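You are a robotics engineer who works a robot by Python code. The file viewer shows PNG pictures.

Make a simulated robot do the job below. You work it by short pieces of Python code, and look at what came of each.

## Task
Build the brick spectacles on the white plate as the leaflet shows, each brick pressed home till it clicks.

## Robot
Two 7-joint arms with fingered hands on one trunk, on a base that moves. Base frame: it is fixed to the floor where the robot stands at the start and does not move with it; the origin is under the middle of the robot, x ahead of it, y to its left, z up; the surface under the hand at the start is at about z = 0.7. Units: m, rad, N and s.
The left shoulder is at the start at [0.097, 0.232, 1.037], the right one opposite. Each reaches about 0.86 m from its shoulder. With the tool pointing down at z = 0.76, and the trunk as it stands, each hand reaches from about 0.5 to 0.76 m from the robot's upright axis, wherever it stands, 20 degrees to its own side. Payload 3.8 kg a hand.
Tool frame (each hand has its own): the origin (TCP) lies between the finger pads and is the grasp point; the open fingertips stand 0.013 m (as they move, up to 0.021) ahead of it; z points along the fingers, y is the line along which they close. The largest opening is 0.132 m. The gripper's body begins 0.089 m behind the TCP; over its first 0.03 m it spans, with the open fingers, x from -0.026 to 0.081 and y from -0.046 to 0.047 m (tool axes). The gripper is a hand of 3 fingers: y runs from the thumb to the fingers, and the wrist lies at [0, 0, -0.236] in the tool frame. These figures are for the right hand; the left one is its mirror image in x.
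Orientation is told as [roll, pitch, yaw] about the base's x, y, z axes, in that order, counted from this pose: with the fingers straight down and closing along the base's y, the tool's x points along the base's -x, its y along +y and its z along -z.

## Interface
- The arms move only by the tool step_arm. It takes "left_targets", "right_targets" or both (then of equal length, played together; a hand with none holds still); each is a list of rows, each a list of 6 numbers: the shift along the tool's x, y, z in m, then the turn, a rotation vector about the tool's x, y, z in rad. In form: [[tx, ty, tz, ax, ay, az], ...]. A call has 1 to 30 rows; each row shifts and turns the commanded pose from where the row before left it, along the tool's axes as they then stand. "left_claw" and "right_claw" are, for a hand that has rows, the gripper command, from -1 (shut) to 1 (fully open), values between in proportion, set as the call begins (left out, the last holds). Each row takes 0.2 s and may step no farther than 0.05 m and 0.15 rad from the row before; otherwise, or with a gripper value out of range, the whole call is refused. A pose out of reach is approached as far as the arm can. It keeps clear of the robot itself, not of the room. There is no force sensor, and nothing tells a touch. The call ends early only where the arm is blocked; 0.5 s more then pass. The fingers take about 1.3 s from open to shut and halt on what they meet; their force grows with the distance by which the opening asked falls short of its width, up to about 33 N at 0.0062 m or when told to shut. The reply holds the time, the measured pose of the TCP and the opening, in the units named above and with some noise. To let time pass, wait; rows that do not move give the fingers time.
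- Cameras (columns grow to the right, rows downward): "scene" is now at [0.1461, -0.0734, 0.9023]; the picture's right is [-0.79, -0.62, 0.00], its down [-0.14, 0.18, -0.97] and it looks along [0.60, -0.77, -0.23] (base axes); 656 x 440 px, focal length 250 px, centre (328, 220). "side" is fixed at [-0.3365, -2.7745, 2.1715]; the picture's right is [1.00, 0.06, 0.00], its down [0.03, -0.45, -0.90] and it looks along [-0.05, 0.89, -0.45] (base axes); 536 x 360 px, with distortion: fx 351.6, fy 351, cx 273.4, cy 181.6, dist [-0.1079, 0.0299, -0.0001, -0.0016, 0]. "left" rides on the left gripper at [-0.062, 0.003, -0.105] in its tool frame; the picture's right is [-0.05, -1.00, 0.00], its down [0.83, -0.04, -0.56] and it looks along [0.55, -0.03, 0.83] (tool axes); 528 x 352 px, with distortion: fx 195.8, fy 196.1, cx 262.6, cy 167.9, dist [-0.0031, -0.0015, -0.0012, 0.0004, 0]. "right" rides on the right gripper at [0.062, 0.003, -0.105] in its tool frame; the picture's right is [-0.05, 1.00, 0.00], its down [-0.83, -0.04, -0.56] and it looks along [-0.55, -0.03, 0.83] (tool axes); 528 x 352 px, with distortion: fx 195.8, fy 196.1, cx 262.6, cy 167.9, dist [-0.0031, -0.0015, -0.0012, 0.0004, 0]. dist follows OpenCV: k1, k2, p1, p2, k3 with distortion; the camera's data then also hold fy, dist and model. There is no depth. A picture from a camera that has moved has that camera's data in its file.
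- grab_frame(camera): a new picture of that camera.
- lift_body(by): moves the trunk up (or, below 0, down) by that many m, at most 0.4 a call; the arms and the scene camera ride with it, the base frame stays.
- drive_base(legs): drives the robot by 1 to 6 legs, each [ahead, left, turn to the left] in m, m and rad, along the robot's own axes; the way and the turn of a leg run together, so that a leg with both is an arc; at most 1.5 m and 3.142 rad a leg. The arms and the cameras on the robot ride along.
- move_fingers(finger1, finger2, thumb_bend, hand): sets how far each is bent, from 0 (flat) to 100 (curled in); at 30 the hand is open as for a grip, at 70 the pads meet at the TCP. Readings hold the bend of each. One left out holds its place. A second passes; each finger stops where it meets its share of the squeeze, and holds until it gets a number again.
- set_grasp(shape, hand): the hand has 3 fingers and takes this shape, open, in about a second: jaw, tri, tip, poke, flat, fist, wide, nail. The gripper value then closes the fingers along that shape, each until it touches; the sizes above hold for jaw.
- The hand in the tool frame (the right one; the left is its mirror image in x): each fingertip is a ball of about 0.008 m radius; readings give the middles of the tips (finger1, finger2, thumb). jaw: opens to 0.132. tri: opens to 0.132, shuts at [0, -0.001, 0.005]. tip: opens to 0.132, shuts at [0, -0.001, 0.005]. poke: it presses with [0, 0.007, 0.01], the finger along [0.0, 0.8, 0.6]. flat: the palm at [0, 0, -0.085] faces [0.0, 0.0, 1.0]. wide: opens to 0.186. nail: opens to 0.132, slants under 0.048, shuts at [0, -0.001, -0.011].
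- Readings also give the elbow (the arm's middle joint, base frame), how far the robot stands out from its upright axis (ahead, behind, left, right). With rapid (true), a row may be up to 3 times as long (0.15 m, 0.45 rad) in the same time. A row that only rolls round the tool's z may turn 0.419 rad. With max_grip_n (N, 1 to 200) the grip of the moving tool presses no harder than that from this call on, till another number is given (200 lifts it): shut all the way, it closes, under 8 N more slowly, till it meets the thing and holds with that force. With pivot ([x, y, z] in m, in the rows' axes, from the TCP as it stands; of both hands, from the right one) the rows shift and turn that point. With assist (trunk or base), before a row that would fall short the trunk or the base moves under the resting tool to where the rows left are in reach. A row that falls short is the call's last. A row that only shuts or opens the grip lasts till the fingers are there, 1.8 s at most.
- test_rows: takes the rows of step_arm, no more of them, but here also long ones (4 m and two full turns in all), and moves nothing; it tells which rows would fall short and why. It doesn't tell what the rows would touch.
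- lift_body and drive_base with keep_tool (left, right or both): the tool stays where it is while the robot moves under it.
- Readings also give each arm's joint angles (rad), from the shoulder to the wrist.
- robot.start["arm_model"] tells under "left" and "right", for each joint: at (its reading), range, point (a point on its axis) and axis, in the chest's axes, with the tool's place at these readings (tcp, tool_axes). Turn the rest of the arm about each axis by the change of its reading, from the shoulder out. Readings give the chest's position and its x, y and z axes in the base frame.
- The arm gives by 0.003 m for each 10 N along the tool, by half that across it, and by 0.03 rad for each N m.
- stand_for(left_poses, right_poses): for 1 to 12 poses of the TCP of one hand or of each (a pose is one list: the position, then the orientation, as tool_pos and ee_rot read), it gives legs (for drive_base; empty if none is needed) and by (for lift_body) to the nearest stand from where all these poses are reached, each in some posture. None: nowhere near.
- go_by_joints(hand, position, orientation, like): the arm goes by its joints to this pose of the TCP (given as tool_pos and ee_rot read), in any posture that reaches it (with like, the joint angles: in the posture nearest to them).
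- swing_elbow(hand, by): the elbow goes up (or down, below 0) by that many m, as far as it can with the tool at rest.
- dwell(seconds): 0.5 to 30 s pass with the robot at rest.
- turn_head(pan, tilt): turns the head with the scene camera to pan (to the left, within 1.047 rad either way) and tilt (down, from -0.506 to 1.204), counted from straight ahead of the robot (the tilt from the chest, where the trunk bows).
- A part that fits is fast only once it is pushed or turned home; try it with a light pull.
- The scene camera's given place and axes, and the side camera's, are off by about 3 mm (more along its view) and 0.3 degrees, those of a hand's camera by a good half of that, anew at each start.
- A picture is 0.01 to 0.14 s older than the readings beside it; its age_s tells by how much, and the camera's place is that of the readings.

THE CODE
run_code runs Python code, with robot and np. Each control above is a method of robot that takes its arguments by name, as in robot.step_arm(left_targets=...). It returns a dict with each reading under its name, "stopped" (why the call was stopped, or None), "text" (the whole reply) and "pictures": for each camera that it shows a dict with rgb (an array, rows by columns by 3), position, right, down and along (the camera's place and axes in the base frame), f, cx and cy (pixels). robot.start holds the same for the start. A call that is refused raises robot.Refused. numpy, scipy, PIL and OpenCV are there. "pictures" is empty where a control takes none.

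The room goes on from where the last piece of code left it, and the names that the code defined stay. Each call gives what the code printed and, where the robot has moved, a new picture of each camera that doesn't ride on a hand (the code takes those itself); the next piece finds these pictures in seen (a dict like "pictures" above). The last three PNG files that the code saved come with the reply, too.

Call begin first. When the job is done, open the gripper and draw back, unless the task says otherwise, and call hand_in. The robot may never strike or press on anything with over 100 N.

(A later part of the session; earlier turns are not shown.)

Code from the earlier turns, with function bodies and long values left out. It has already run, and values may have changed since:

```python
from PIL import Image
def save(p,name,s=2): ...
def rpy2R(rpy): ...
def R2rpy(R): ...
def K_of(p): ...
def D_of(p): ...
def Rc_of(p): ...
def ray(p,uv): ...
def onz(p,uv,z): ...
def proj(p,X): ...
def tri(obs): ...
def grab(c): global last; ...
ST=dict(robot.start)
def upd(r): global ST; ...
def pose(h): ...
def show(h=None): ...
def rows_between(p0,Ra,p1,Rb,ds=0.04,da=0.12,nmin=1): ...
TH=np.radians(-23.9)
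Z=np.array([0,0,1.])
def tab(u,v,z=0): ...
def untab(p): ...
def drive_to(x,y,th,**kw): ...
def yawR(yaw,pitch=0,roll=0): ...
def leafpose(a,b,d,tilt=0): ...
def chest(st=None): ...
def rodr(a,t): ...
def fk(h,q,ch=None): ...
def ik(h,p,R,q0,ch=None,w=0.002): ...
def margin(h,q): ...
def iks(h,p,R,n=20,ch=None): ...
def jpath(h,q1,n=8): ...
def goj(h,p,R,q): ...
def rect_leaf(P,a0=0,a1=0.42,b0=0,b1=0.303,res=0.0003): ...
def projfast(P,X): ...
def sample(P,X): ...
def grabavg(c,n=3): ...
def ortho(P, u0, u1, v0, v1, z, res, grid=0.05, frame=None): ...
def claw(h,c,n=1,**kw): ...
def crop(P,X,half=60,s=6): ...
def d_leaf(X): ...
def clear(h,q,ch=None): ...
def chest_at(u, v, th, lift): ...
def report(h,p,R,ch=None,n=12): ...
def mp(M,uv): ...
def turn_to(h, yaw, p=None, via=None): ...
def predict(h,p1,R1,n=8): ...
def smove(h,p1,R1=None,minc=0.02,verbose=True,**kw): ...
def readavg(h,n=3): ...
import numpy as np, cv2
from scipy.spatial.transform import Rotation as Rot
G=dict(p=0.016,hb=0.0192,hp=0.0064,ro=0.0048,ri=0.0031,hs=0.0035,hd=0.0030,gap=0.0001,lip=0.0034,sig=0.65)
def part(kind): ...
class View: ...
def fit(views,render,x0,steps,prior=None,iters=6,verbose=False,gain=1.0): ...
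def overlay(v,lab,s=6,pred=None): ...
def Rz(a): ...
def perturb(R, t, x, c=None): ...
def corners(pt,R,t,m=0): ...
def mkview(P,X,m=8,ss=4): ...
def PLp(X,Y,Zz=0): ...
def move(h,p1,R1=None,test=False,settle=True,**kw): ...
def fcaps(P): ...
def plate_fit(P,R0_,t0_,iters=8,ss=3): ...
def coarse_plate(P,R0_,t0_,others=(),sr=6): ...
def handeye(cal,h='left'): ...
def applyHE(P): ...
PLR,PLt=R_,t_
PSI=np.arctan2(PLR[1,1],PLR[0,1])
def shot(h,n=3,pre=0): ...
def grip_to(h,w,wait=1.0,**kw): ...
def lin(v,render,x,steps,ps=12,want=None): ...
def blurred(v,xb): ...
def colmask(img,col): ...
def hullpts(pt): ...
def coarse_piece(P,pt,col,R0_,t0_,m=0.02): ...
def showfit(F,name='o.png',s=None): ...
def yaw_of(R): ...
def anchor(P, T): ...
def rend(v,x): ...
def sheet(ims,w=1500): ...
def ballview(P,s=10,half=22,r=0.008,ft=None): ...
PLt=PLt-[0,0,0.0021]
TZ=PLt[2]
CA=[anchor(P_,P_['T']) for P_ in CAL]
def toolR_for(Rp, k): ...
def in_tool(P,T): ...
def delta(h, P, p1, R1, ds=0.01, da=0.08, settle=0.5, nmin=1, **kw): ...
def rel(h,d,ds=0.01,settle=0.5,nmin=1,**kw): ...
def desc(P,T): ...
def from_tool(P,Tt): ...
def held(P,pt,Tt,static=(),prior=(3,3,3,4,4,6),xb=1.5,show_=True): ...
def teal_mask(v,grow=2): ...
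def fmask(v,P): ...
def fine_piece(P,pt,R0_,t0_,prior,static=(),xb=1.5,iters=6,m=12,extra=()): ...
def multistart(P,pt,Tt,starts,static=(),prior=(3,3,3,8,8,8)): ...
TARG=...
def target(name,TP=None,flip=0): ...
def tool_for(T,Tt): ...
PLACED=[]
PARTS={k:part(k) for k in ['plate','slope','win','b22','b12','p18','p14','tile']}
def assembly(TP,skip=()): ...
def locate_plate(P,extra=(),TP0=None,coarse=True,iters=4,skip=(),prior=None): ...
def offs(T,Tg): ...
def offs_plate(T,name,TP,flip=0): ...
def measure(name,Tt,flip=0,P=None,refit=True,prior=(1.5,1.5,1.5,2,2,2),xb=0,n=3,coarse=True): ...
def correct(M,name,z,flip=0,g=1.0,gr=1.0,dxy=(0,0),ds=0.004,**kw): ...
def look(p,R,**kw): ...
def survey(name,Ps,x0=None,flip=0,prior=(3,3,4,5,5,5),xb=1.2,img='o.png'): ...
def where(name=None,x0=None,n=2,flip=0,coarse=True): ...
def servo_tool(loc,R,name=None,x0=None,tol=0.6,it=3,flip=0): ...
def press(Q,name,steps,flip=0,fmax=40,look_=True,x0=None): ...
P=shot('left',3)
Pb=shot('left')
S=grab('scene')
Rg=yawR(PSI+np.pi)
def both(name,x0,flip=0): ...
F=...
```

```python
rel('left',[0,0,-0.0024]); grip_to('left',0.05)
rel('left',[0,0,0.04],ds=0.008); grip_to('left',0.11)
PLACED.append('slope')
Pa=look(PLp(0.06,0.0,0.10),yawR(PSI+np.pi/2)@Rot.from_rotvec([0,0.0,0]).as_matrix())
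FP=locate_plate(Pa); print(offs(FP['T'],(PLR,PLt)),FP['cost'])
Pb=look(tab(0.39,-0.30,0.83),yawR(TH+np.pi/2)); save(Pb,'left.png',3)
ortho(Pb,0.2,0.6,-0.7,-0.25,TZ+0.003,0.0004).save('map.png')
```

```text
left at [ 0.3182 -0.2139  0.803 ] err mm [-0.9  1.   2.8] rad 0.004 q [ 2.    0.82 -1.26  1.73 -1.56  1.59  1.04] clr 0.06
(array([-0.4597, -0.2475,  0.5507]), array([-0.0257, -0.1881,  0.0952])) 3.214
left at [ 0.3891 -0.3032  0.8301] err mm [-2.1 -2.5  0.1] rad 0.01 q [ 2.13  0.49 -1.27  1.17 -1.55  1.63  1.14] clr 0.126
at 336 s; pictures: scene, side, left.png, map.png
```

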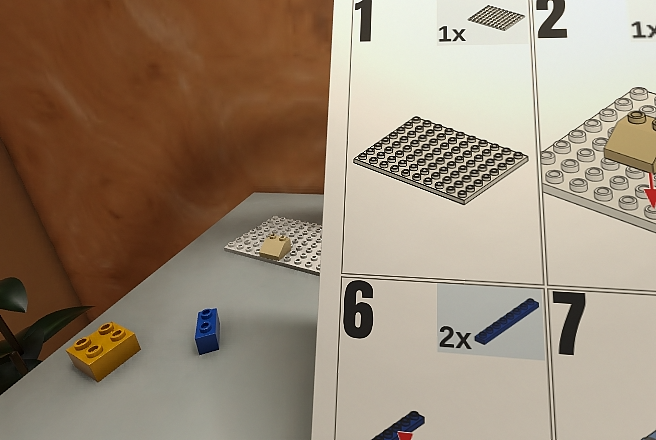

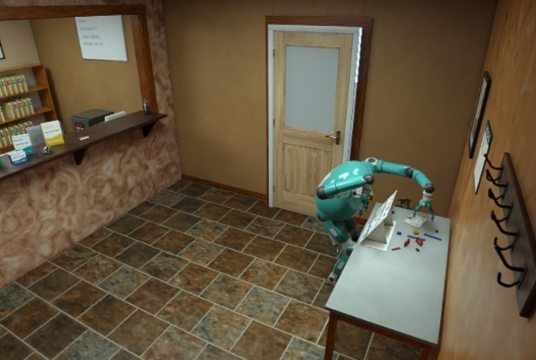

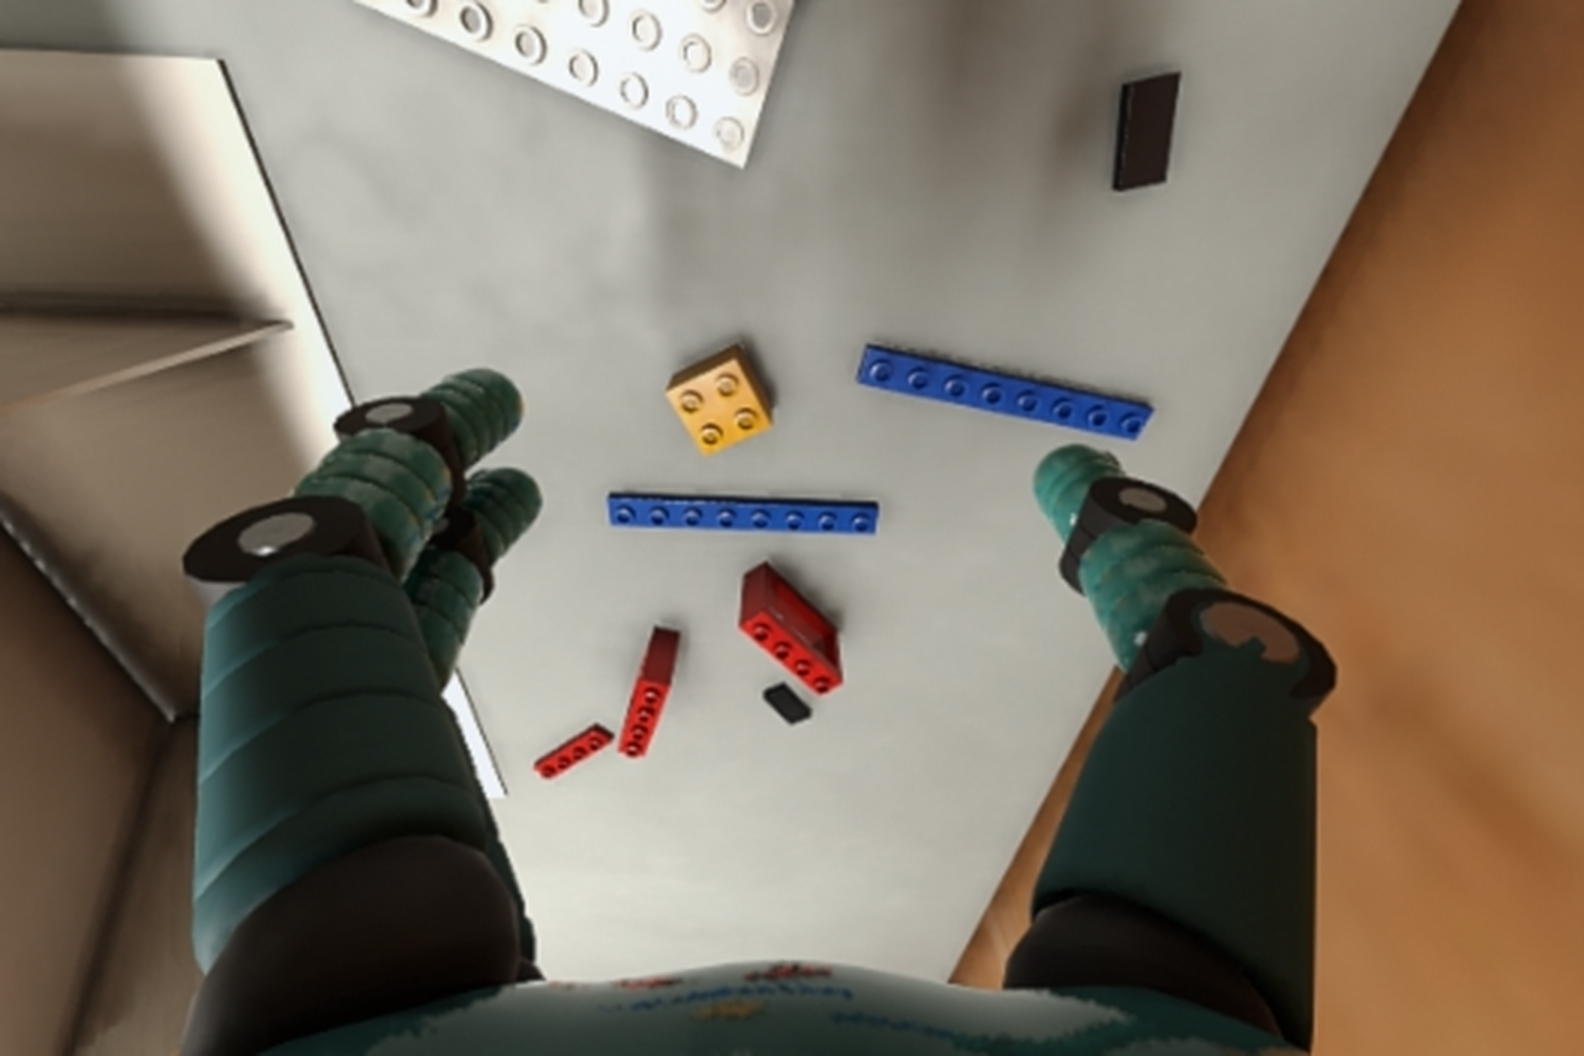

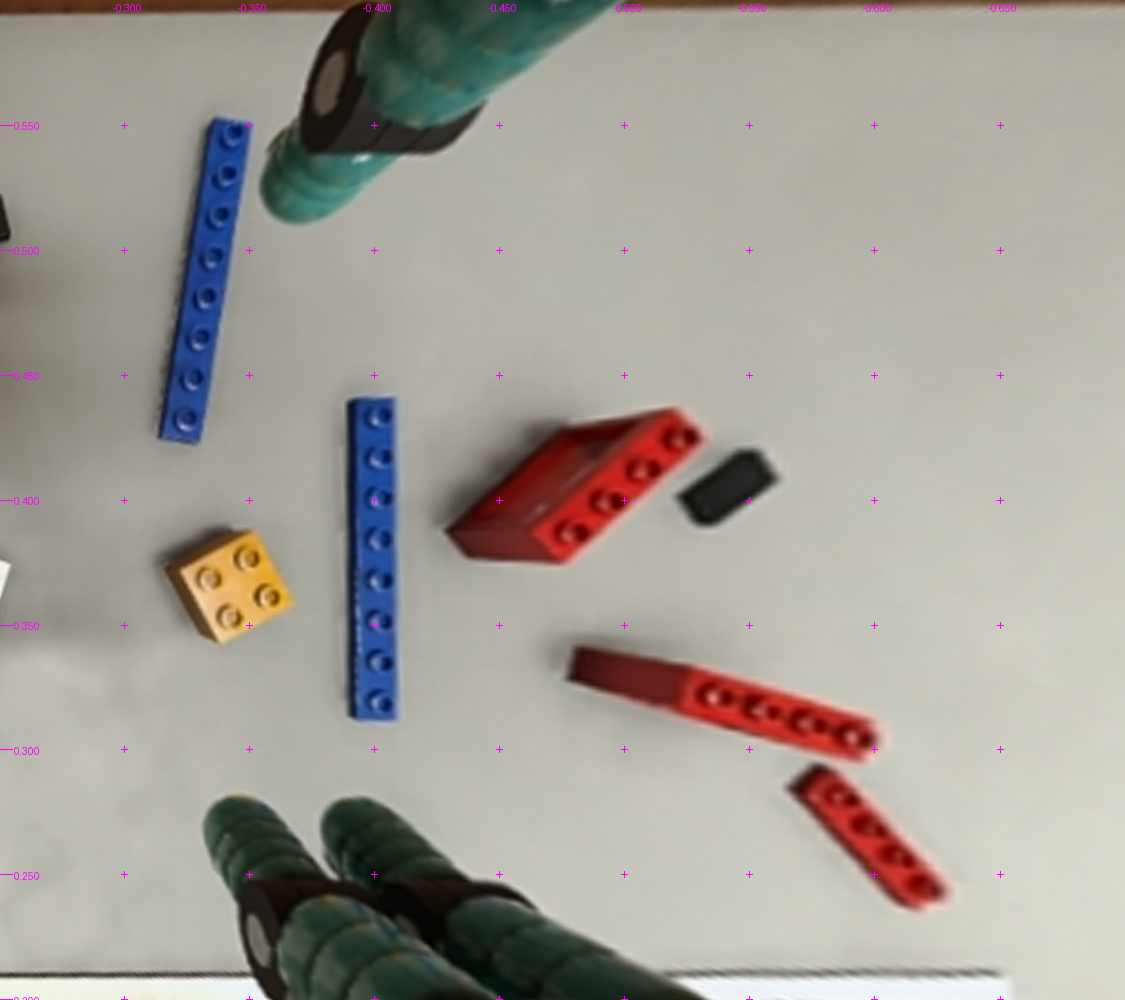

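```python
LOOSE={}
init={'winA':('win','red',0.403,-0.458,-48),'winB':('win','red',0.326,-0.511,-104.5),'yel2':('b22','yellow',0.365,-0.339,24),'p18A':('p18','blue',0.487,-0.332,-9),'p18B':('p18','blue',0.376,-0.399,0),
      'tile1':('tile','black',0.508,-0.237,-76),'tile2':('tile','black',0.405,-0.538,-55),'p14':('p14','red',0.267,-0.593,-135)}
ims=[]
for n,(k,col,u,v_,a) in init.items():
    pt=PARTS[k]; T,c=coarse_piece(Pb,pt,col,Rz(TH+np.radians(a)),tab(u,v_,TZ),m=0.008); F=fine_piece(Pb,pt,*T,prior=[3,3,0.7,0.2,0.2,5],xb=1.0); LOOSE[n]=(k,col,F['T'])
    print(n,round(c,2),untab(F['T'][1]),round(np.degrees(yaw_of(F['T'][0])-TH),1),F['cost']); ims.append(overlay(F['v'],F['lab'],4)[1])
sheet(ims).save('o.png')
def best_posture(h,p,R,ch,q0):
    out=[]
    for dq in [(0,0,0),(0.2,0,-0.4),(0.4,0,-0.8),(0.6,-0.1,-1.1)]:
        q=np.array(q0,float); q[:3]+=dq; q,e=ik(h,p,R,q,ch)
        if e<0.005: c=clear(h,q,ch); out.append((min(c['upper'],c['fore']),margin(h,q),q,c))
    return out
qn=np.array(ST['left_joint angles'])
for bv in [-0.38,-0.46,-0.54]:
  for lift in [0.0,0.08]:
    ch=chest_at(-0.17,bv,TH,lift)
    for n in ['winA','winB']:
        T=LOOSE[n][2]; R=toolR_for(T[0],0)
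        print(bv,lift,n,[(o[0],round(o[1],2),round(untab(fk('left',o[2],ch)[2][3])[2],2)) for o in best_posture('left',T[1]+0.04*Z,R,ch,qn)])
```

```text
winA 0.05 [ 0.403  -0.4588  0.6993] -48.9 3.446
winB 0.08 [ 0.3251 -0.5118  0.6999] -106.6 3.217
yel2 0.41 [ 0.3668 -0.337   0.7007] 28.4 3.134
p18A 0.04 [ 0.487  -0.3314  0.6996] -9.2 3.082
p18B 0.06 [ 0.3765 -0.3985  0.6996] 0.1 3.043
tile1 0.05 [ 0.5088 -0.2367  0.7001] -75.6 2.38
tile2 0.26 [ 0.4051 -0.5401  0.6999] -55.4 3.418
p14 0.14 [ 0.2656 -0.5964  0.6996] -136.6 3.141
-0.38 0.0 winA [(-0.006, np.float64(0.5), np.float64(1.0)), (0.011, np.float64(0.63), np.float64(1.03)), (0.029, np.float64(0.72), np.float64(1.06)), (0.041, np.float64(0.62), np.float64(1.08))]
-0.38 0.0 winB [(-0.016, np.float64(0.51), np.float64(1.0)), (0.006, np.float64(0.63), np.float64(1.03)), (0.027, np.float64(0.69), np.float64(1.06)), (0.044, np.float64(0.63), np.float64(1.08))]
-0.38 0.08 winA [(0.014, np.float64(0.44), np.float64(1.04)), (0.024, np.float64(0.45), np.float64(1.05)), (0.033, np.float64(0.44), np.float64(1.06)), (0.04, np.float64(0.43), np.float64(1.07))]
-0.38 0.08 winB [(0.018, np.float64(0.49), np.float64(1.05)), (0.039, np.float64(0.49), np.float64(1.07)), (0.055, np.float64(0.48), np.float64(1.09)), (0.061, np.float64(0.47), np.float64(1.1))]
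-0.46 0.0 winA [(-0.016, np.float64(0.5), np.float64(1.0)), (0.012, np.float64(0.67), np.float64(1.04)), (0.039, np.float64(0.71), np.float64(1.08)), (0.058, np.float64(0.54), np.float64(1.11))]
-0.46 0.0 winB [(-0.022, np.float64(0.5), np.float64(1.0)), (0.01, np.float64(0.67), np.float64(1.04)), (0.039, np.float64(0.7), np.float64(1.08)), (0.06, np.float64(0.6), np.float64(1.11))]
-0.46 0.08 winA [(0.022, np.float64(0.66), np.float64(1.05)), (0.048, np.float64(0.78), np.float64(1.07)), (0.07, np.float64(0.72), np.float64(1.1)), (0.084, np.float64(0.56), np.float64(1.11))]
-0.46 0.08 winB [(0.026, np.float64(0.68), np.float64(1.05)), (0.056, np.float64(0.77), np.float64(1.08)), (0.076, np.float64(0.75), np.float64(1.11)), (0.081, np.float64(0.62), np.float64(1.13))]
-0.54 0.0 winA [(-0.024, np.float64(0.51), np.float64(1.0)), (0.017, np.float64(0.71), np.float64(1.05)), (0.05, np.float64(0.67), np.float64(1.1)), (0.071, np.float64(0.47), np.float64(1.12))]
-0.54 0.0 winB [(-0.023, np.float64(0.51), np.float64(1.0)), (0.018, np.float64(0.7), np.float64(1.05)), (0.051, np.float64(0.7), np.float64(1.1)), (0.073, np.float64(0.58), np.float64(1.13))]
-0.54 0.08 winA [(0.026, np.float64(0.68), np.float64(1.05)), (0.06, np.float64(0.83), np.float64(1.09)), (0.087, np.float64(0.67), np.float64(1.12)), (0.104, np.float64(0.5), np.float64(1.14))]
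-0.54 0.08 winB [(0.032, np.float64(0.7), np.float64(1.06)), (0.069, np.float64(0.85), np.float64(1.1)), (0.083, np.float64(0.69), np.float64(1.13)), (0.088, np.float64(0.55), np.float64(1.15))]
at 336 s; pictures: o.png
```

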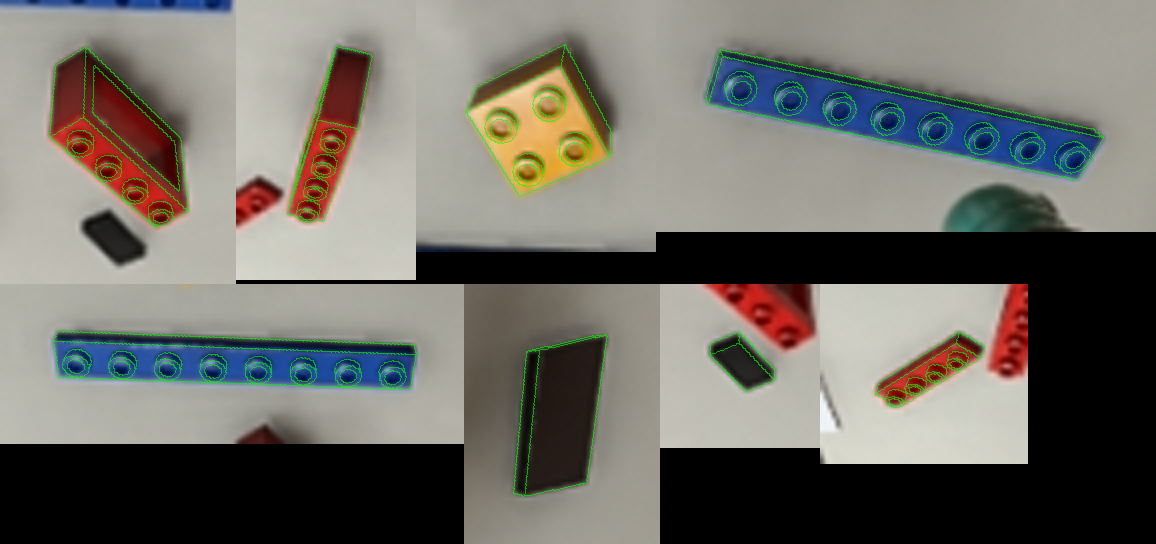

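```python
smove('left',tab(0.34,-0.14,0.90),yawR(TH+np.pi/2+0.4))
upd(robot.lift_body(by=0.08)); show()
upd(robot.swing_elbow(hand='left',by=0.08)); show('left')
t=tab(-0.172,-0.48); r=drive_to(t[0],t[1],TH); print(untab(ST['robot x, y, heading'][:2]+[0]))
for h in ['left','right']: print(untab(pose(h)[0]),clear(h,ST[h+'_joint angles']))
S=grab('scene'); print(d_leaf(S['position'][None]))
```

```text
left at [ 0.3386 -0.1387  0.8993] err mm [-0.7  1.7 -0.7] rad 0.004 q [ 2.09  1.02 -1.16  1.71 -1.4   1.74  1.59] clr 0.114
left [0.6452, -0.4299, 0.9788] [0.003, 0.001, 1.554] w 0.1099 el [0.613, -0.1439, 1.146] q [1.88, 0.92, -1.054, 1.611, -1.482, 1.796, 1.527]
right [0.1248, -0.8218, 1.0725] [-0.006, 0.047, -0.416] w 0.0656 el [-0.1414, -0.7448, 1.2418] q [1.759, 2.557, -1.016, 2.238, 2.206, -1.792, -1.346]
t 339.0 base [0.1181, -0.325, -0.422] chest [0.1497, -0.336, 1.1074] trunk [-0.407, 0.075]
left [0.646, -0.4315, 0.9804] [0.002, 0.002, 1.554] w 0.1099 el [0.5941, -0.1365, 1.2252] q [2.197, 0.997, -1.543, 1.614, -1.234, 1.501, 1.464]
t 340.4 base [0.1181, -0.325, -0.422] chest [0.1487, -0.3358, 1.1077] trunk [-0.407, 0.075]
[-0.1724 -0.475   0.    ]
[ 0.3546 -0.363   0.9806] {'upper': 0.183, 'fore': 0.196, 'hand': 0.163, 'cam': 0.174, 'fing': 0.12}
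[ 0.0343 -0.9328  1.0723] {'upper': 0.244, 'fore': 0.405, 'hand': 0.311, 'cam': 0.376, 'fing': 0.26}
[0.1312]
at 343 s; pictures: scene, side
```

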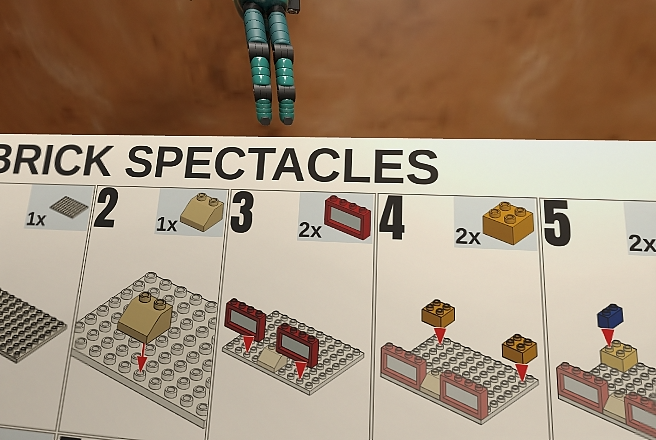

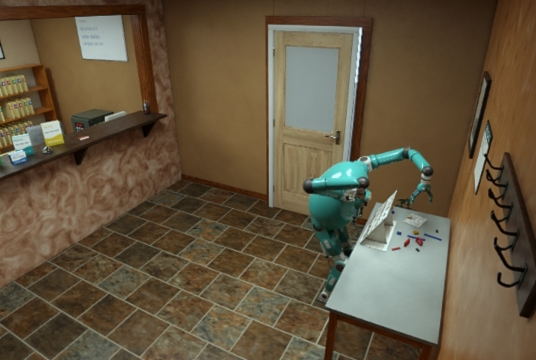

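```python
smove('left',tab(0.38,-0.45,0.90),yawR(TH+np.pi*0.8))
Pw1=look(tab(0.375,-0.48,0.80),yawR(TH+np.pi)@Rot.from_rotvec([0,-0.15,0]).as_matrix()); show('left'); print(clear('left',ST['left_joint angles']))
smove('left',tab(0.40,-0.45,0.82),yawR(TH+np.pi*0.55))
Pw2=look(tab(0.42,-0.45,0.80),yawR(TH+np.pi*0.17)); print(clear('left',ST['left_joint angles']))
save(Pw1,'a.png',3); save(Pw2,'b.png',3)
```

```text
left at [ 0.3798 -0.4513  0.8993] err mm [-0.7 -1.1 -0.7] rad 0.004 q [ 2.13  0.69 -1.62  1.38 -1.29  1.37  2.05] clr 0.133
left [0.5413, -0.7545, 0.7997] [0.008, -0.145, 2.724] w 0.1099 el [0.5009, -0.4925, 1.1245] q [1.983, 0.48, -1.688, 1.094, -1.213, 1.325, 2.532]
t 349.3 base [0.0412, -0.5289, -0.421] chest [0.0711, -0.5439, 1.1092] trunk [-0.407, 0.075]
{'upper': 0.092, 'fore': 0.117, 'hand': 0.142, 'cam': 0.117, 'fing': 0.153}
left at [ 0.3995 -0.4519  0.8206] err mm [-1.2 -1.5  0.6] rad 0.005 q [ 1.99  0.6  -1.64  1.25 -1.38  1.29  1.2 ] clr 0.103
{'upper': 0.082, 'fore': 0.106, 'hand': 0.132, 'cam': 0.092, 'fing': 0.132}
at 357 s; pictures: scene, side, a.png, b.png
```

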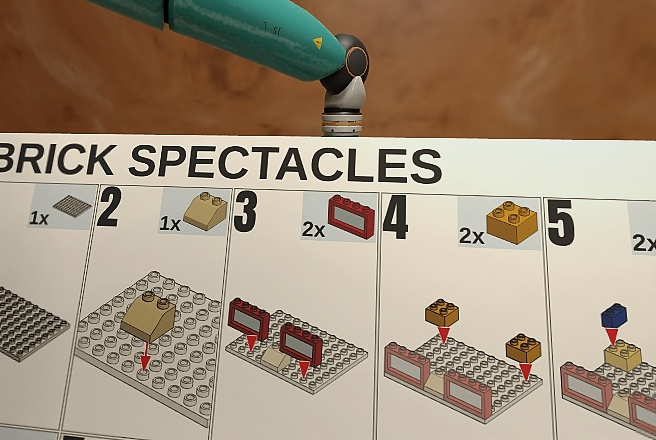

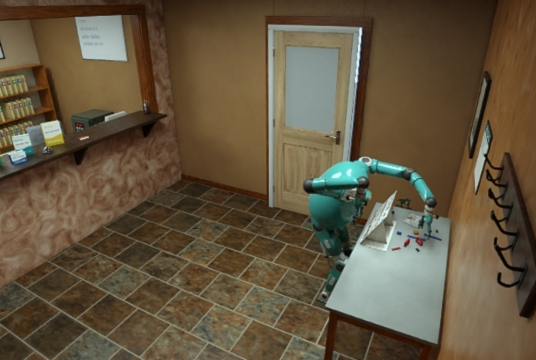

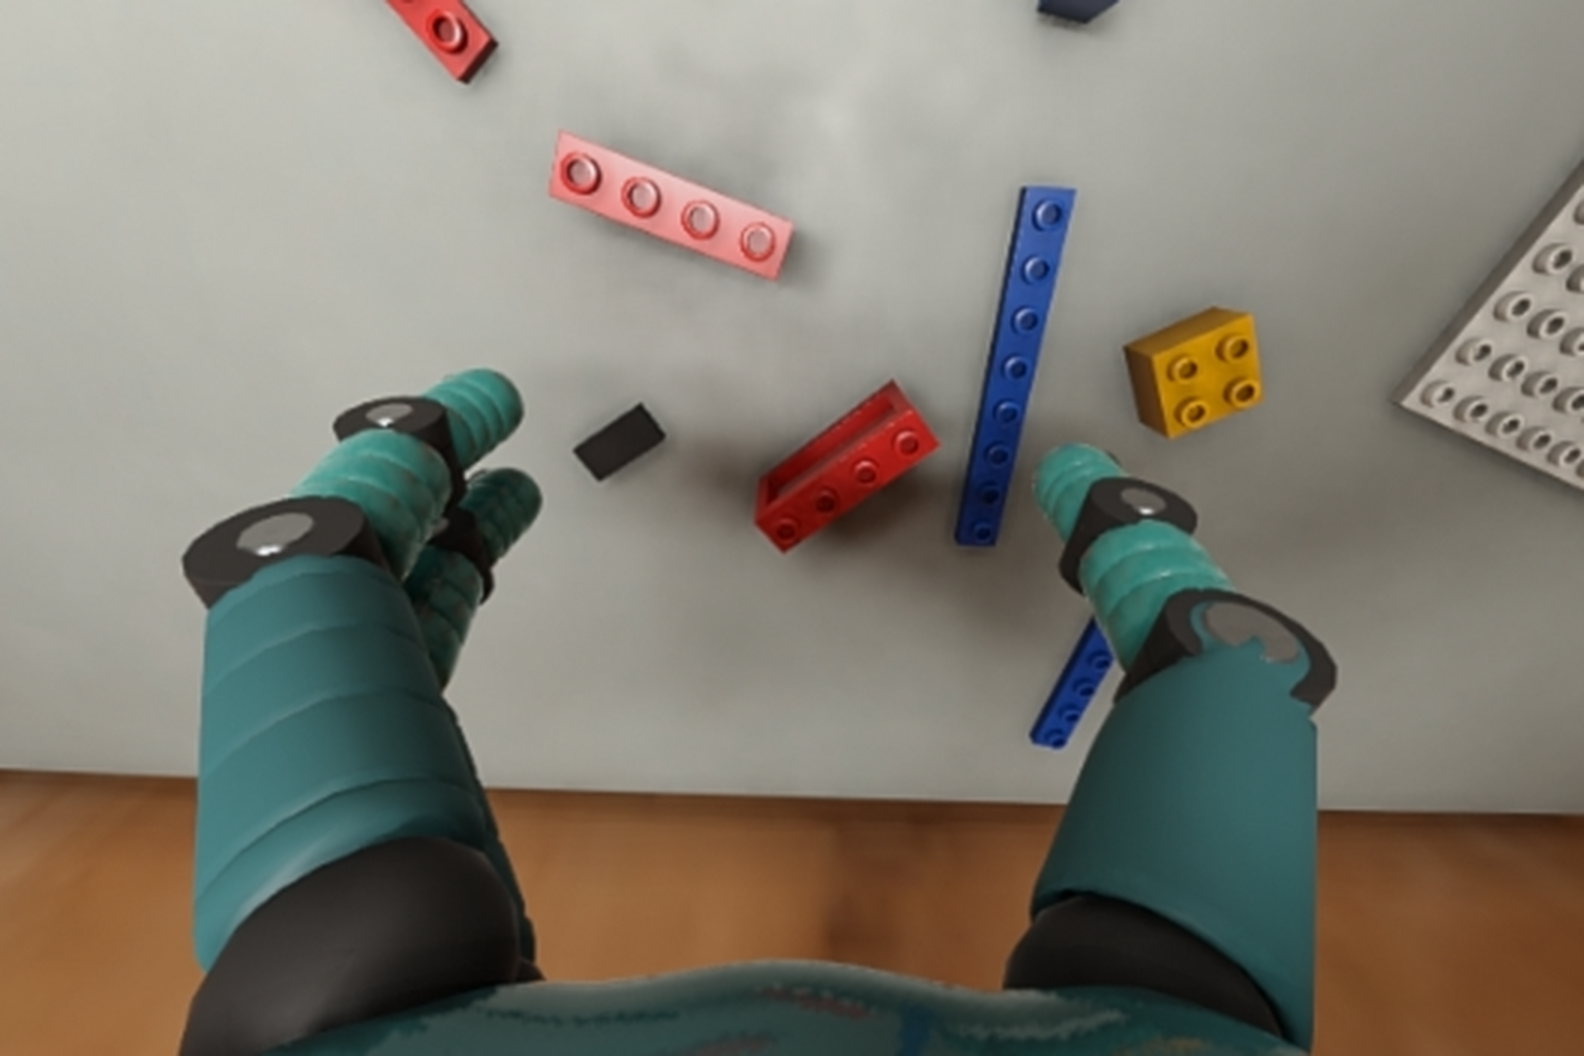

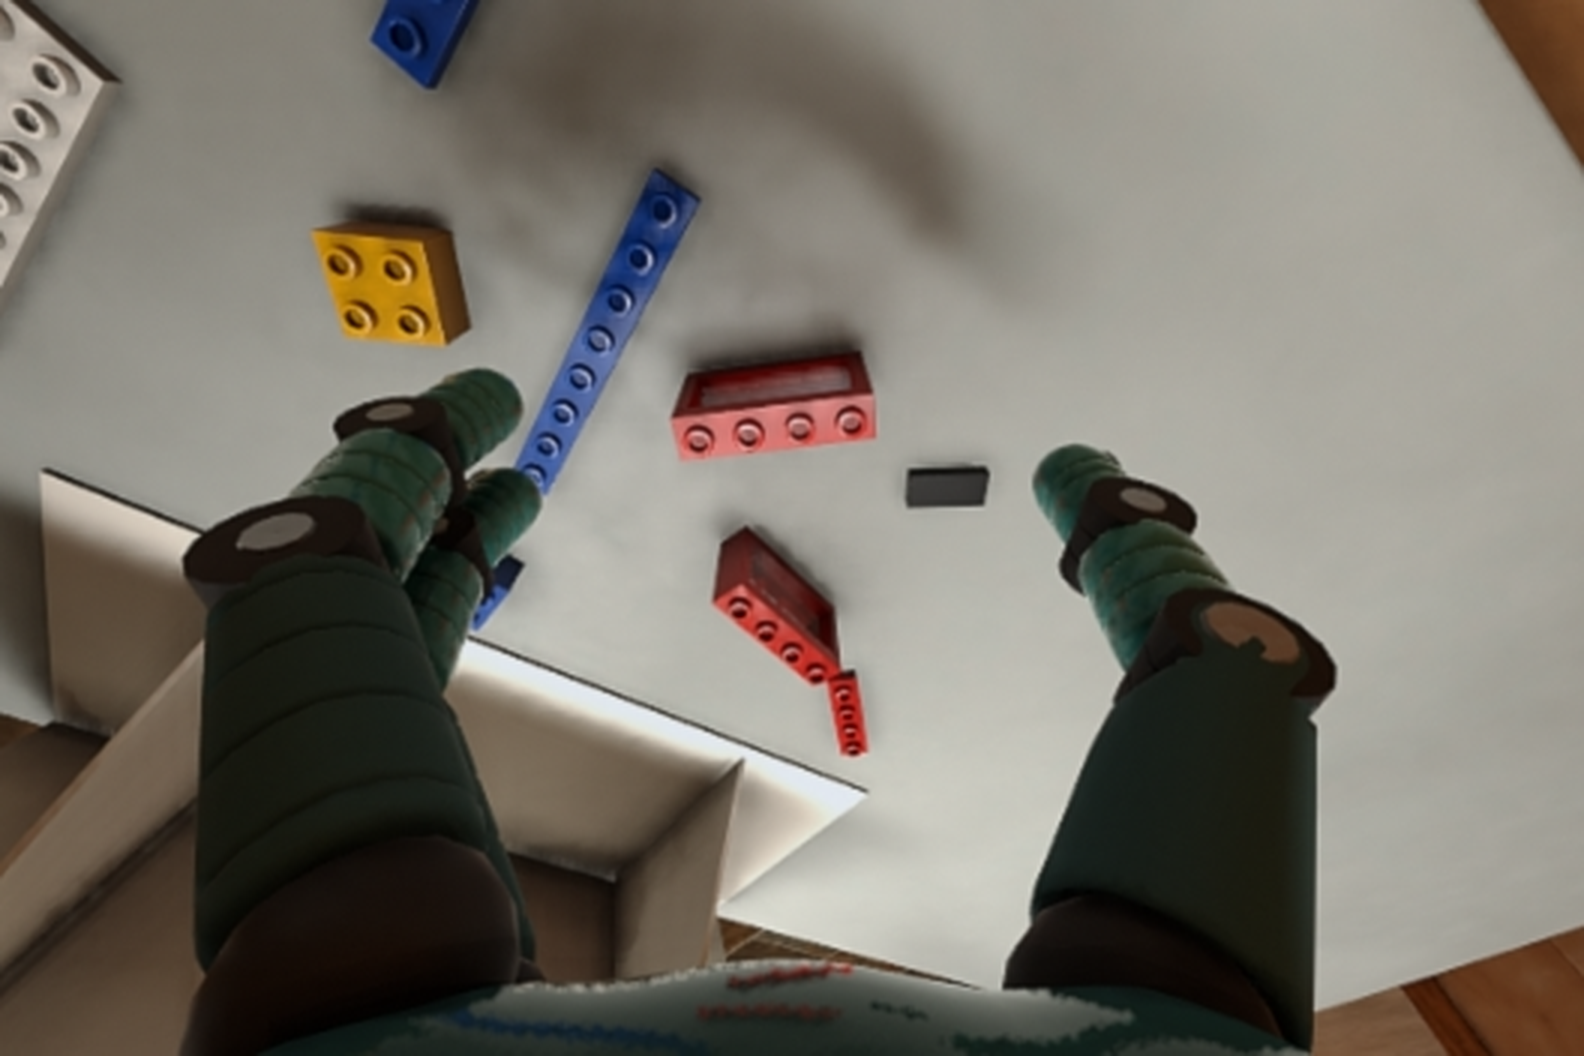

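```python
def face(P,T,side,res=0.00015):
    xs=np.arange(-0.036,0.036,res); zs=np.arange(0.046,-0.004,-res); A,B=np.meshgrid(xs,zs)
    X=T[1]+A[...,None]*T[0][:,0]+B[...,None]*T[0][:,2]+side*0.00776*T[0][:,1]; im=sample(P,X); im=np.clip(im*1.6,0,255).astype(np.uint8)
    for z in np.arange(0,0.045,0.005): y=int((0.046-z)/res); cv2.line(im,(0,y),(15,y),(0,255,0))
    for x_ in np.arange(-0.03,0.031,0.005): xx=int((x_+0.036)/res); cv2.line(im,(xx,0),(xx,12),(0,255,0))
    return im
ims=[]
for P_,n in [(Pw1,'winA'),(Pw2,'winA'),(Pw2,'winB'),(CA[1],'winA'),(CA[2],'winA'),(CA[8],'winA'),(CA[0],'winB')]:
    F=fine_piece(P_,PARTS['win'],*LOOSE[n][2],prior=[3,3,1,0.2,0.2,3]); T=F['T']; side=np.sign((P_['position']-T[1])@T[0][:,1]); print(n,side,np.round(F['x'],1))
    ims.append(face(P_,T,side))
sheet(ims,1500).save('o.png')
```

```text
winA -1.0 [-1.5  0.4 -0.   0.1 -0.1  0.3]
winA 1.0 [-2.   0.2  0.5 -0.1 -0.   0.4]
winB 1.0 [-0.6 -1.8 -0.8 -0.1  0.1 -0.1]
winA 1.0 [-0.1 -0.   0.2  0.   0.   0.2]
Traceback (most recent call last):
  File "code61", line 10, in <module>
    F=fine_piece(P_,PARTS['win'],*LOOSE[n][2],prior=[3,3,1,0.2,0.2,3]); T=F['T']; side=np.sign((P_['position']-T[1])@T[0][:,1]); print(n,side,np.round(F['x'],1))
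  File "code42", line 15, in fine_piece
    if xb: x,sd,cs_,outs=fit([blurred(v,xb) for v in vs],rend,x,steps*2,prior=prior,iters=5,gain=1.3,mean=np.zeros(6))
                         ~~~^^^^^^^^^^^^^^^^^^^^^^^^^^^^^^^^^^^^^^^^^^^^^^^^^^^^^^^^^^^^^^^^^^^^^^^^^^^^^^^^^^^^^^^^^^
ValueError: matmul: Input operand 1 does not have enough dimensions (has 0, gufunc core with signature (n?,k),(k,m?)->(n?,m?) requires 1)
at 357 s; pictures: none, as the robot has not moved
```

```python
sheet(ims,1000).save('o.png')
```

```text
at 357 s; pictures: o.png
```

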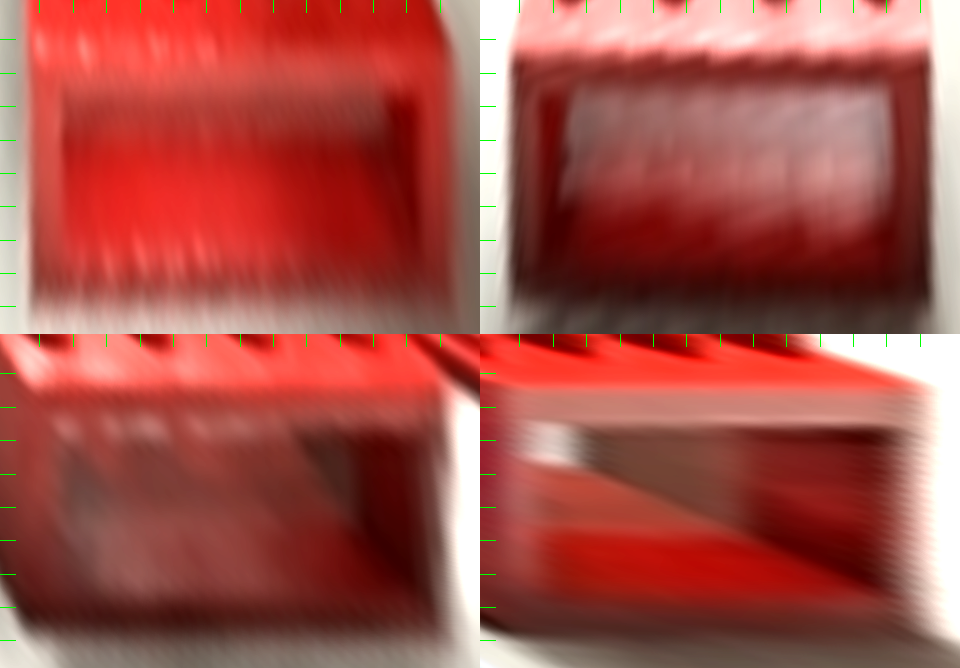

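```python
G.update(wx=0.0045,wz0=0.0064,wz1=0.0064)
def find(P,n,T=None,coarse=True):
    k,col,T0=LOOSE[n]; pt=PARTS[k]; T=T or T0; c=0
    if coarse: T,c=coarse_piece(P,pt,col,Rz(yaw_of(T[0])),np.r_[T[1][:2],TZ],m=0.012)
    F=fine_piece(P,pt,*T,prior=[3,3,1.2,0.25,0.25,5]); print(n,'iou err',round(c,2),'at',untab(F['T'][1]),round(np.degrees(yaw_of(F['T'][0])-TH),1),'moved mm',np.round((F['T'][1]-T0[1])*1000,1),'cost',F['cost'],'|',desc(P,F['T']))
    LOOSE[n]=(k,col,F['T']); return F
def grasp_pose(T,k,h,dx=0,dy=0):
    R=toolR_for(T[0],k); return T[1]+h*Z+R@[dx,dy,0],R
def approach(n,k,h,w,dx=0,dy=0,hover=0.035):
    p,R=grasp_pose(LOOSE[n][2],k,h,dx,dy); p0,_=pose('left')
    top=max(p0[2],p[2]+hover); smove('left',np.r_[p[:2],top],R,ds=0.02,verbose=False); grip_to('left',w,wait=1.2)
    smove('left',p+hover*Z,R,ds=0.015)
    P=shot('left'); F=find(P,n); showfit(F,'o1.png'); return P,F
def descend(n,P,F,k,h,dx=0,dy=0,tol=(1.2,0.7,0.5),it=3,coarse=False):
    for i in range(it):
        p,R=grasp_pose(F['T'],k,h,dx,dy); delta('left',P,p,R,ds=0.006)
        P=shot('left'); F=find(P,n,coarse=coarse); p,R=grasp_pose(F['T'],k,h,dx,dy); e=P['tR'].T@(p-P['tp'])*1000
        if (np.abs(e)<tol).all(): break
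    print('left over',np.round(e,2)); showfit(F); return P,F
P,F=approach('winA',0,0.0397,0.036)
P,F=descend('winA',P,F,0,0.0397); save(P,'left.png')
```

```text
left at [ 0.4052 -0.4594  0.7972] err mm [ 1.7 -1.4 -3.3] rad 0.008 q [ 1.97  0.55 -1.67  1.19 -1.39  1.25  1.75] clr 0.093
left at [ 0.4026 -0.4593  0.7774] err mm [-0.6 -0.2  3.4] rad 0.005 q [ 1.94  0.53 -1.68  1.17 -1.4   1.23  1.74] clr 0.083
winA iou err 0.09 at [ 0.4025 -0.4577  0.6997] -48.7 moved mm [0.  1.2 0.4] cost 2.718 | in tool mm [-0.99 -1.35 77.72] rot about tool axes deg [ 0.1   0.22 -0.13]
winA iou err 0 at [ 0.4017 -0.4578  0.7001] -48.6 moved mm [-0.9  0.3  0.4] cost 2.644 | in tool mm [ 0.78 -0.04 39.82] rot about tool axes deg [ 0.21  0.19 -0.2 ]
left over [0.67 0.12 0.12]
at 371 s; pictures: scene, side, o1.png, o.png, left.png
```

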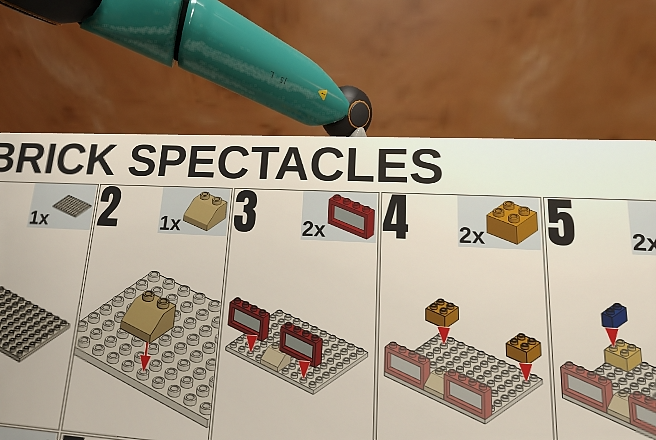

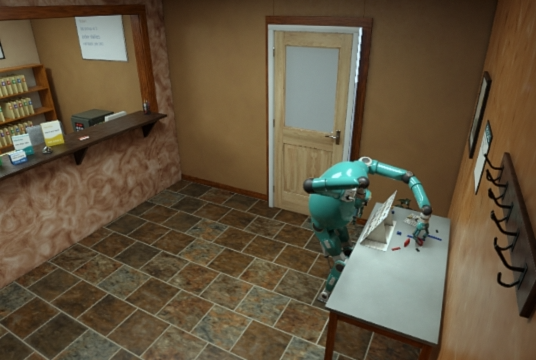

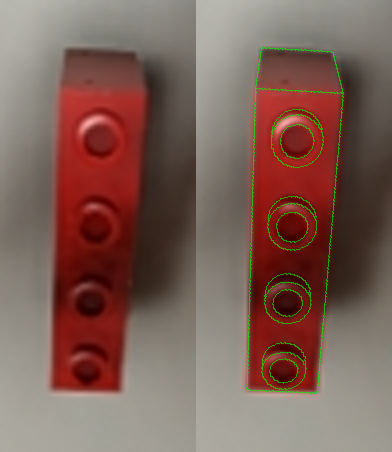

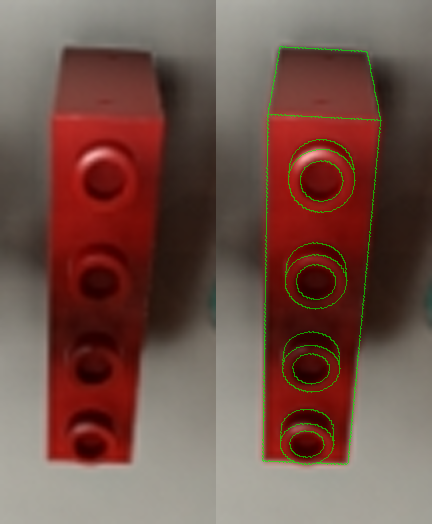

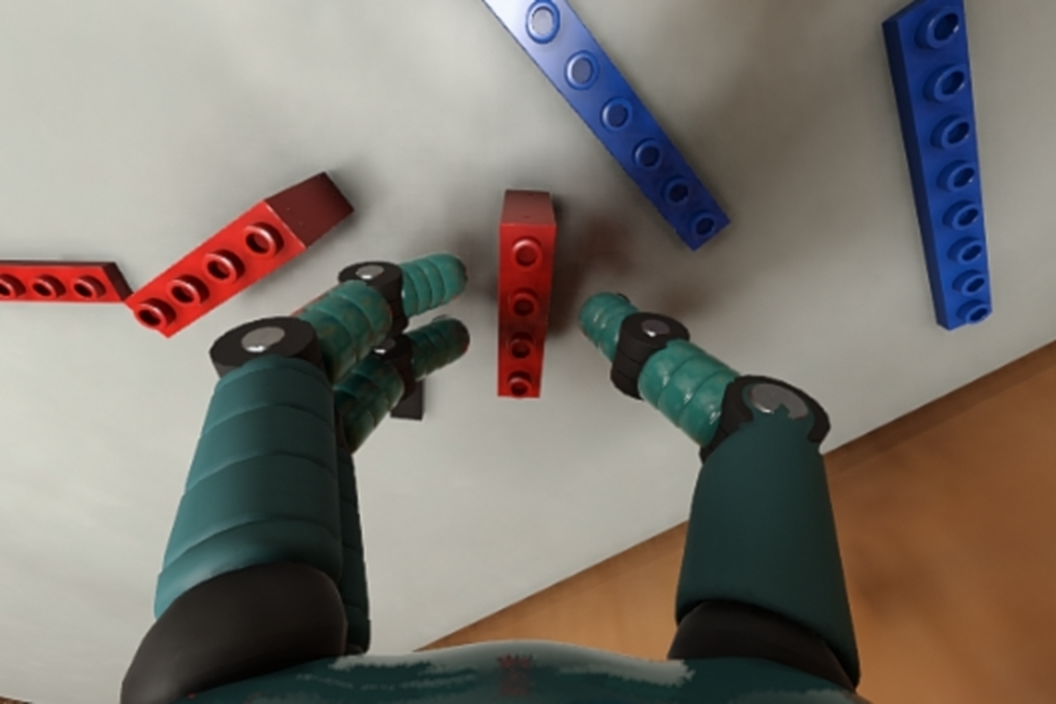

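```python
WIN=PARTS['win']; Tt=in_tool(P,F['T'])
def showfit(F,name='o.png',s=None):
    v=F['v']; s=s or (8 if max(v.img.shape[:2])<135 else 4); Image.fromarray(np.hstack(overlay(v,F['lab'],s))).save(name)
claw('left',-1,max_grip_n=5); upd(robot.dwell(seconds=1.0))
P=shot('left'); print(P['w'],P['ft']); F=held(P,WIN,Tt); Tt=F['Tt']
claw('left',-1,max_grip_n=15); upd(robot.dwell(seconds=0.5))
P=shot('left'); print(P['w'],P['ft']); F=held(P,WIN,Tt); Tt=F['Tt']
rel('left',[0,0,0.03],ds=0.008)
P=shot('left'); print(P['w'],P['ft']); F=held(P,WIN,Tt); Tt=F['Tt']
```

```text
0.013 [[-0.0117  0.0136  0.0049]
 [ 0.0121  0.014   0.0051]
 [-0.0001 -0.0154  0.0041]]
in tool mm [ 0.61 -1.21 39.62] rot about tool axes deg [ 1.13 -0.01  0.64] sd [0.05 0.03 0.09 0.06 0.06 0.08] cost 2.753
0.0123 [[-0.0119  0.0129  0.0044]
 [ 0.0122  0.0136  0.0047]
 [ 0.0003 -0.014   0.0022]]
in tool mm [ 0.5  -1.74 39.17] rot about tool axes deg [ 2.5  -0.15  0.38] sd [0.04 0.03 0.08 0.05 0.06 0.07] cost 2.81
0.0123 [[-0.0119  0.0129  0.0044]
 [ 0.0122  0.0136  0.0047]
 [ 0.0003 -0.014   0.0022]]
in tool mm [ 0.52 -1.66 39.27] rot about tool axes deg [ 2.41 -0.19  0.43] sd [0.06 0.02 0.09 0.05 0.07 0.06] cost 2.77
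at 381 s; pictures: scene, side, o.png
```

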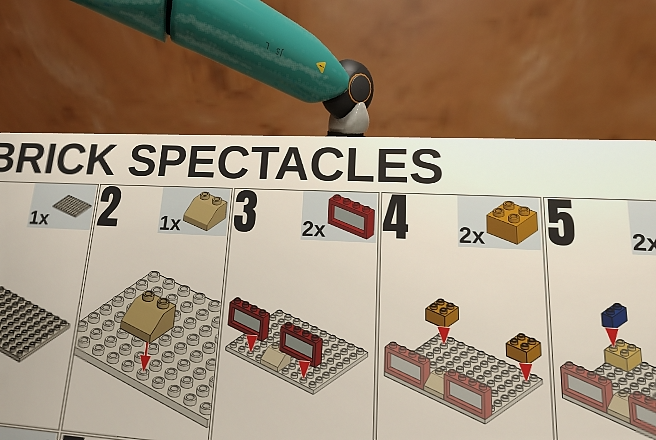

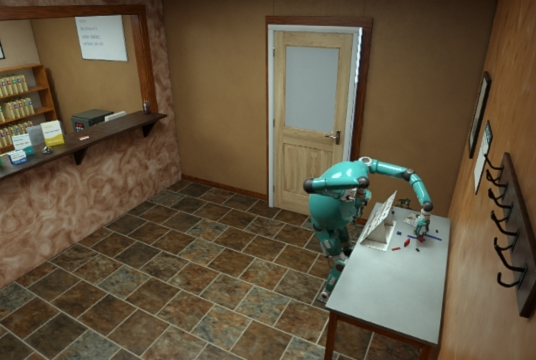

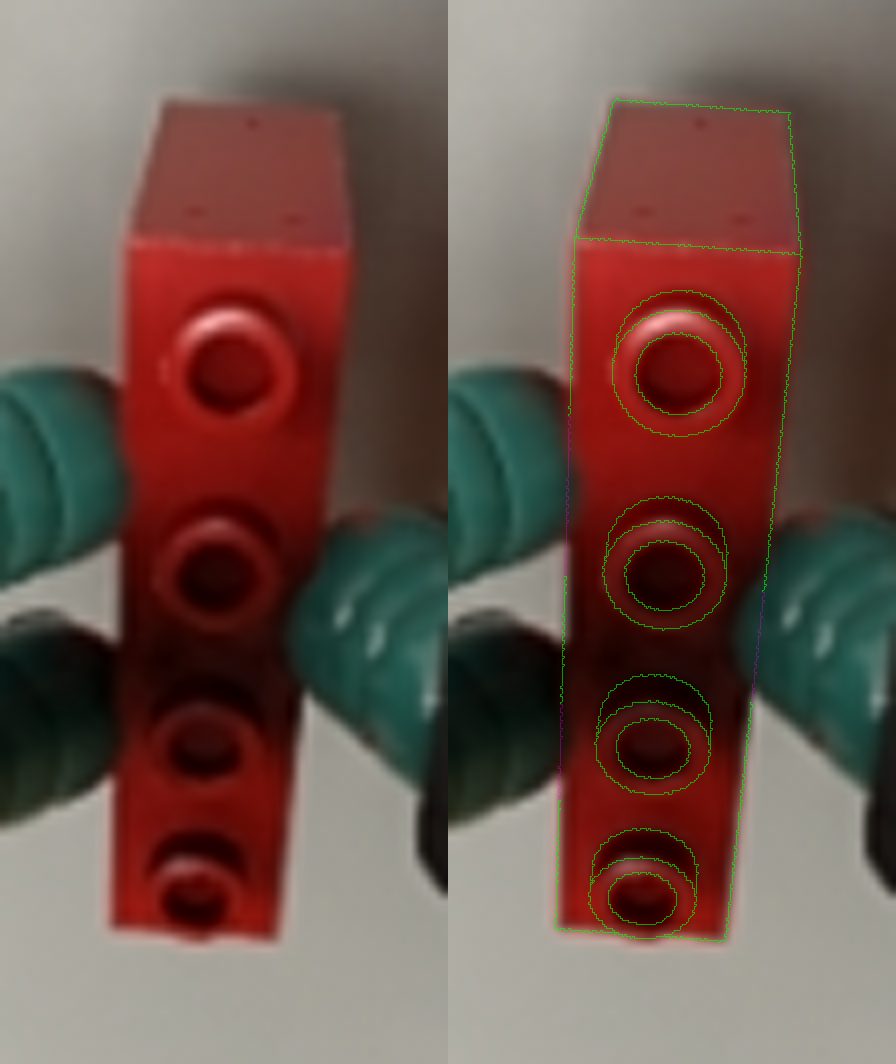

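```python
def carry(name,Tt,flip=0,zsafe=0.08,hover=0.03,dxy=(0,0)):
    Tg=target(name,None,flip); Tg=(Tg[0],Tg[1]+PLR@[dxy[0]*1e-3,dxy[1]*1e-3,0]); p1,R1=tool_for(Tg,Tt); p0,R0_=pose('left')
    zt=TZ+zsafe+Tt[1][2]
    if p0[2]<zt: smove('left',np.r_[p0[:2],zt],R0_,ds=0.015,verbose=False)
    smove('left',np.r_[p1[:2],max(zt,p1[2]+hover)],R1,ds=0.02,da=0.08)
    if zt>p1[2]+hover: smove('left',p1+hover*Z,R1,ds=0.012)
carry('winL',Tt,dxy=(-2,0),hover=0.028)
M=measure('winL',Tt); showfit(M['F']); save(M['P'],'left.png')
correct(M,'winL',7,dxy=(-2,0)); M=measure('winL',M['Tt']); showfit(M['F'])
```

```text
left at [ 0.2989 -0.0927  0.8174] err mm [-1.8  0.  -2.1] rad 0.009 q [ 1.76  1.57 -1.66  1.81 -1.44  1.19  0.3 ] clr 0.138
left at [ 0.3004 -0.0925  0.7736] err mm [-0.3 -0.5 -0.3] rad 0.007 q [ 1.77  1.52 -1.76  1.78 -1.46  1.08  0.29] clr 0.135
off XYZ [-1.39  0.05 28.73] rot [-0.43 -0.45  0.37] | plate [ 0.1  0.4 -0.8] [-0.01 -0.08  0.2 ] 3.435 | in tool mm [ 0.85 -1.72 39.17] rot about tool axes deg [ 1.62  0.3  -0.25] 3.509
off XYZ [-2.26 -0.72  7.61] rot [-0.7  -0.04 -0.29] | plate [-0.1  0.2 -0.2] [-0.01 -0.02  0.04] 3.409 | in tool mm [ 1.06 -1.42 39.27] rot about tool axes deg [ 1.19  0.52 -0.04] 3.361
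at 394 s; pictures: scene, side, left.png, o.png
```

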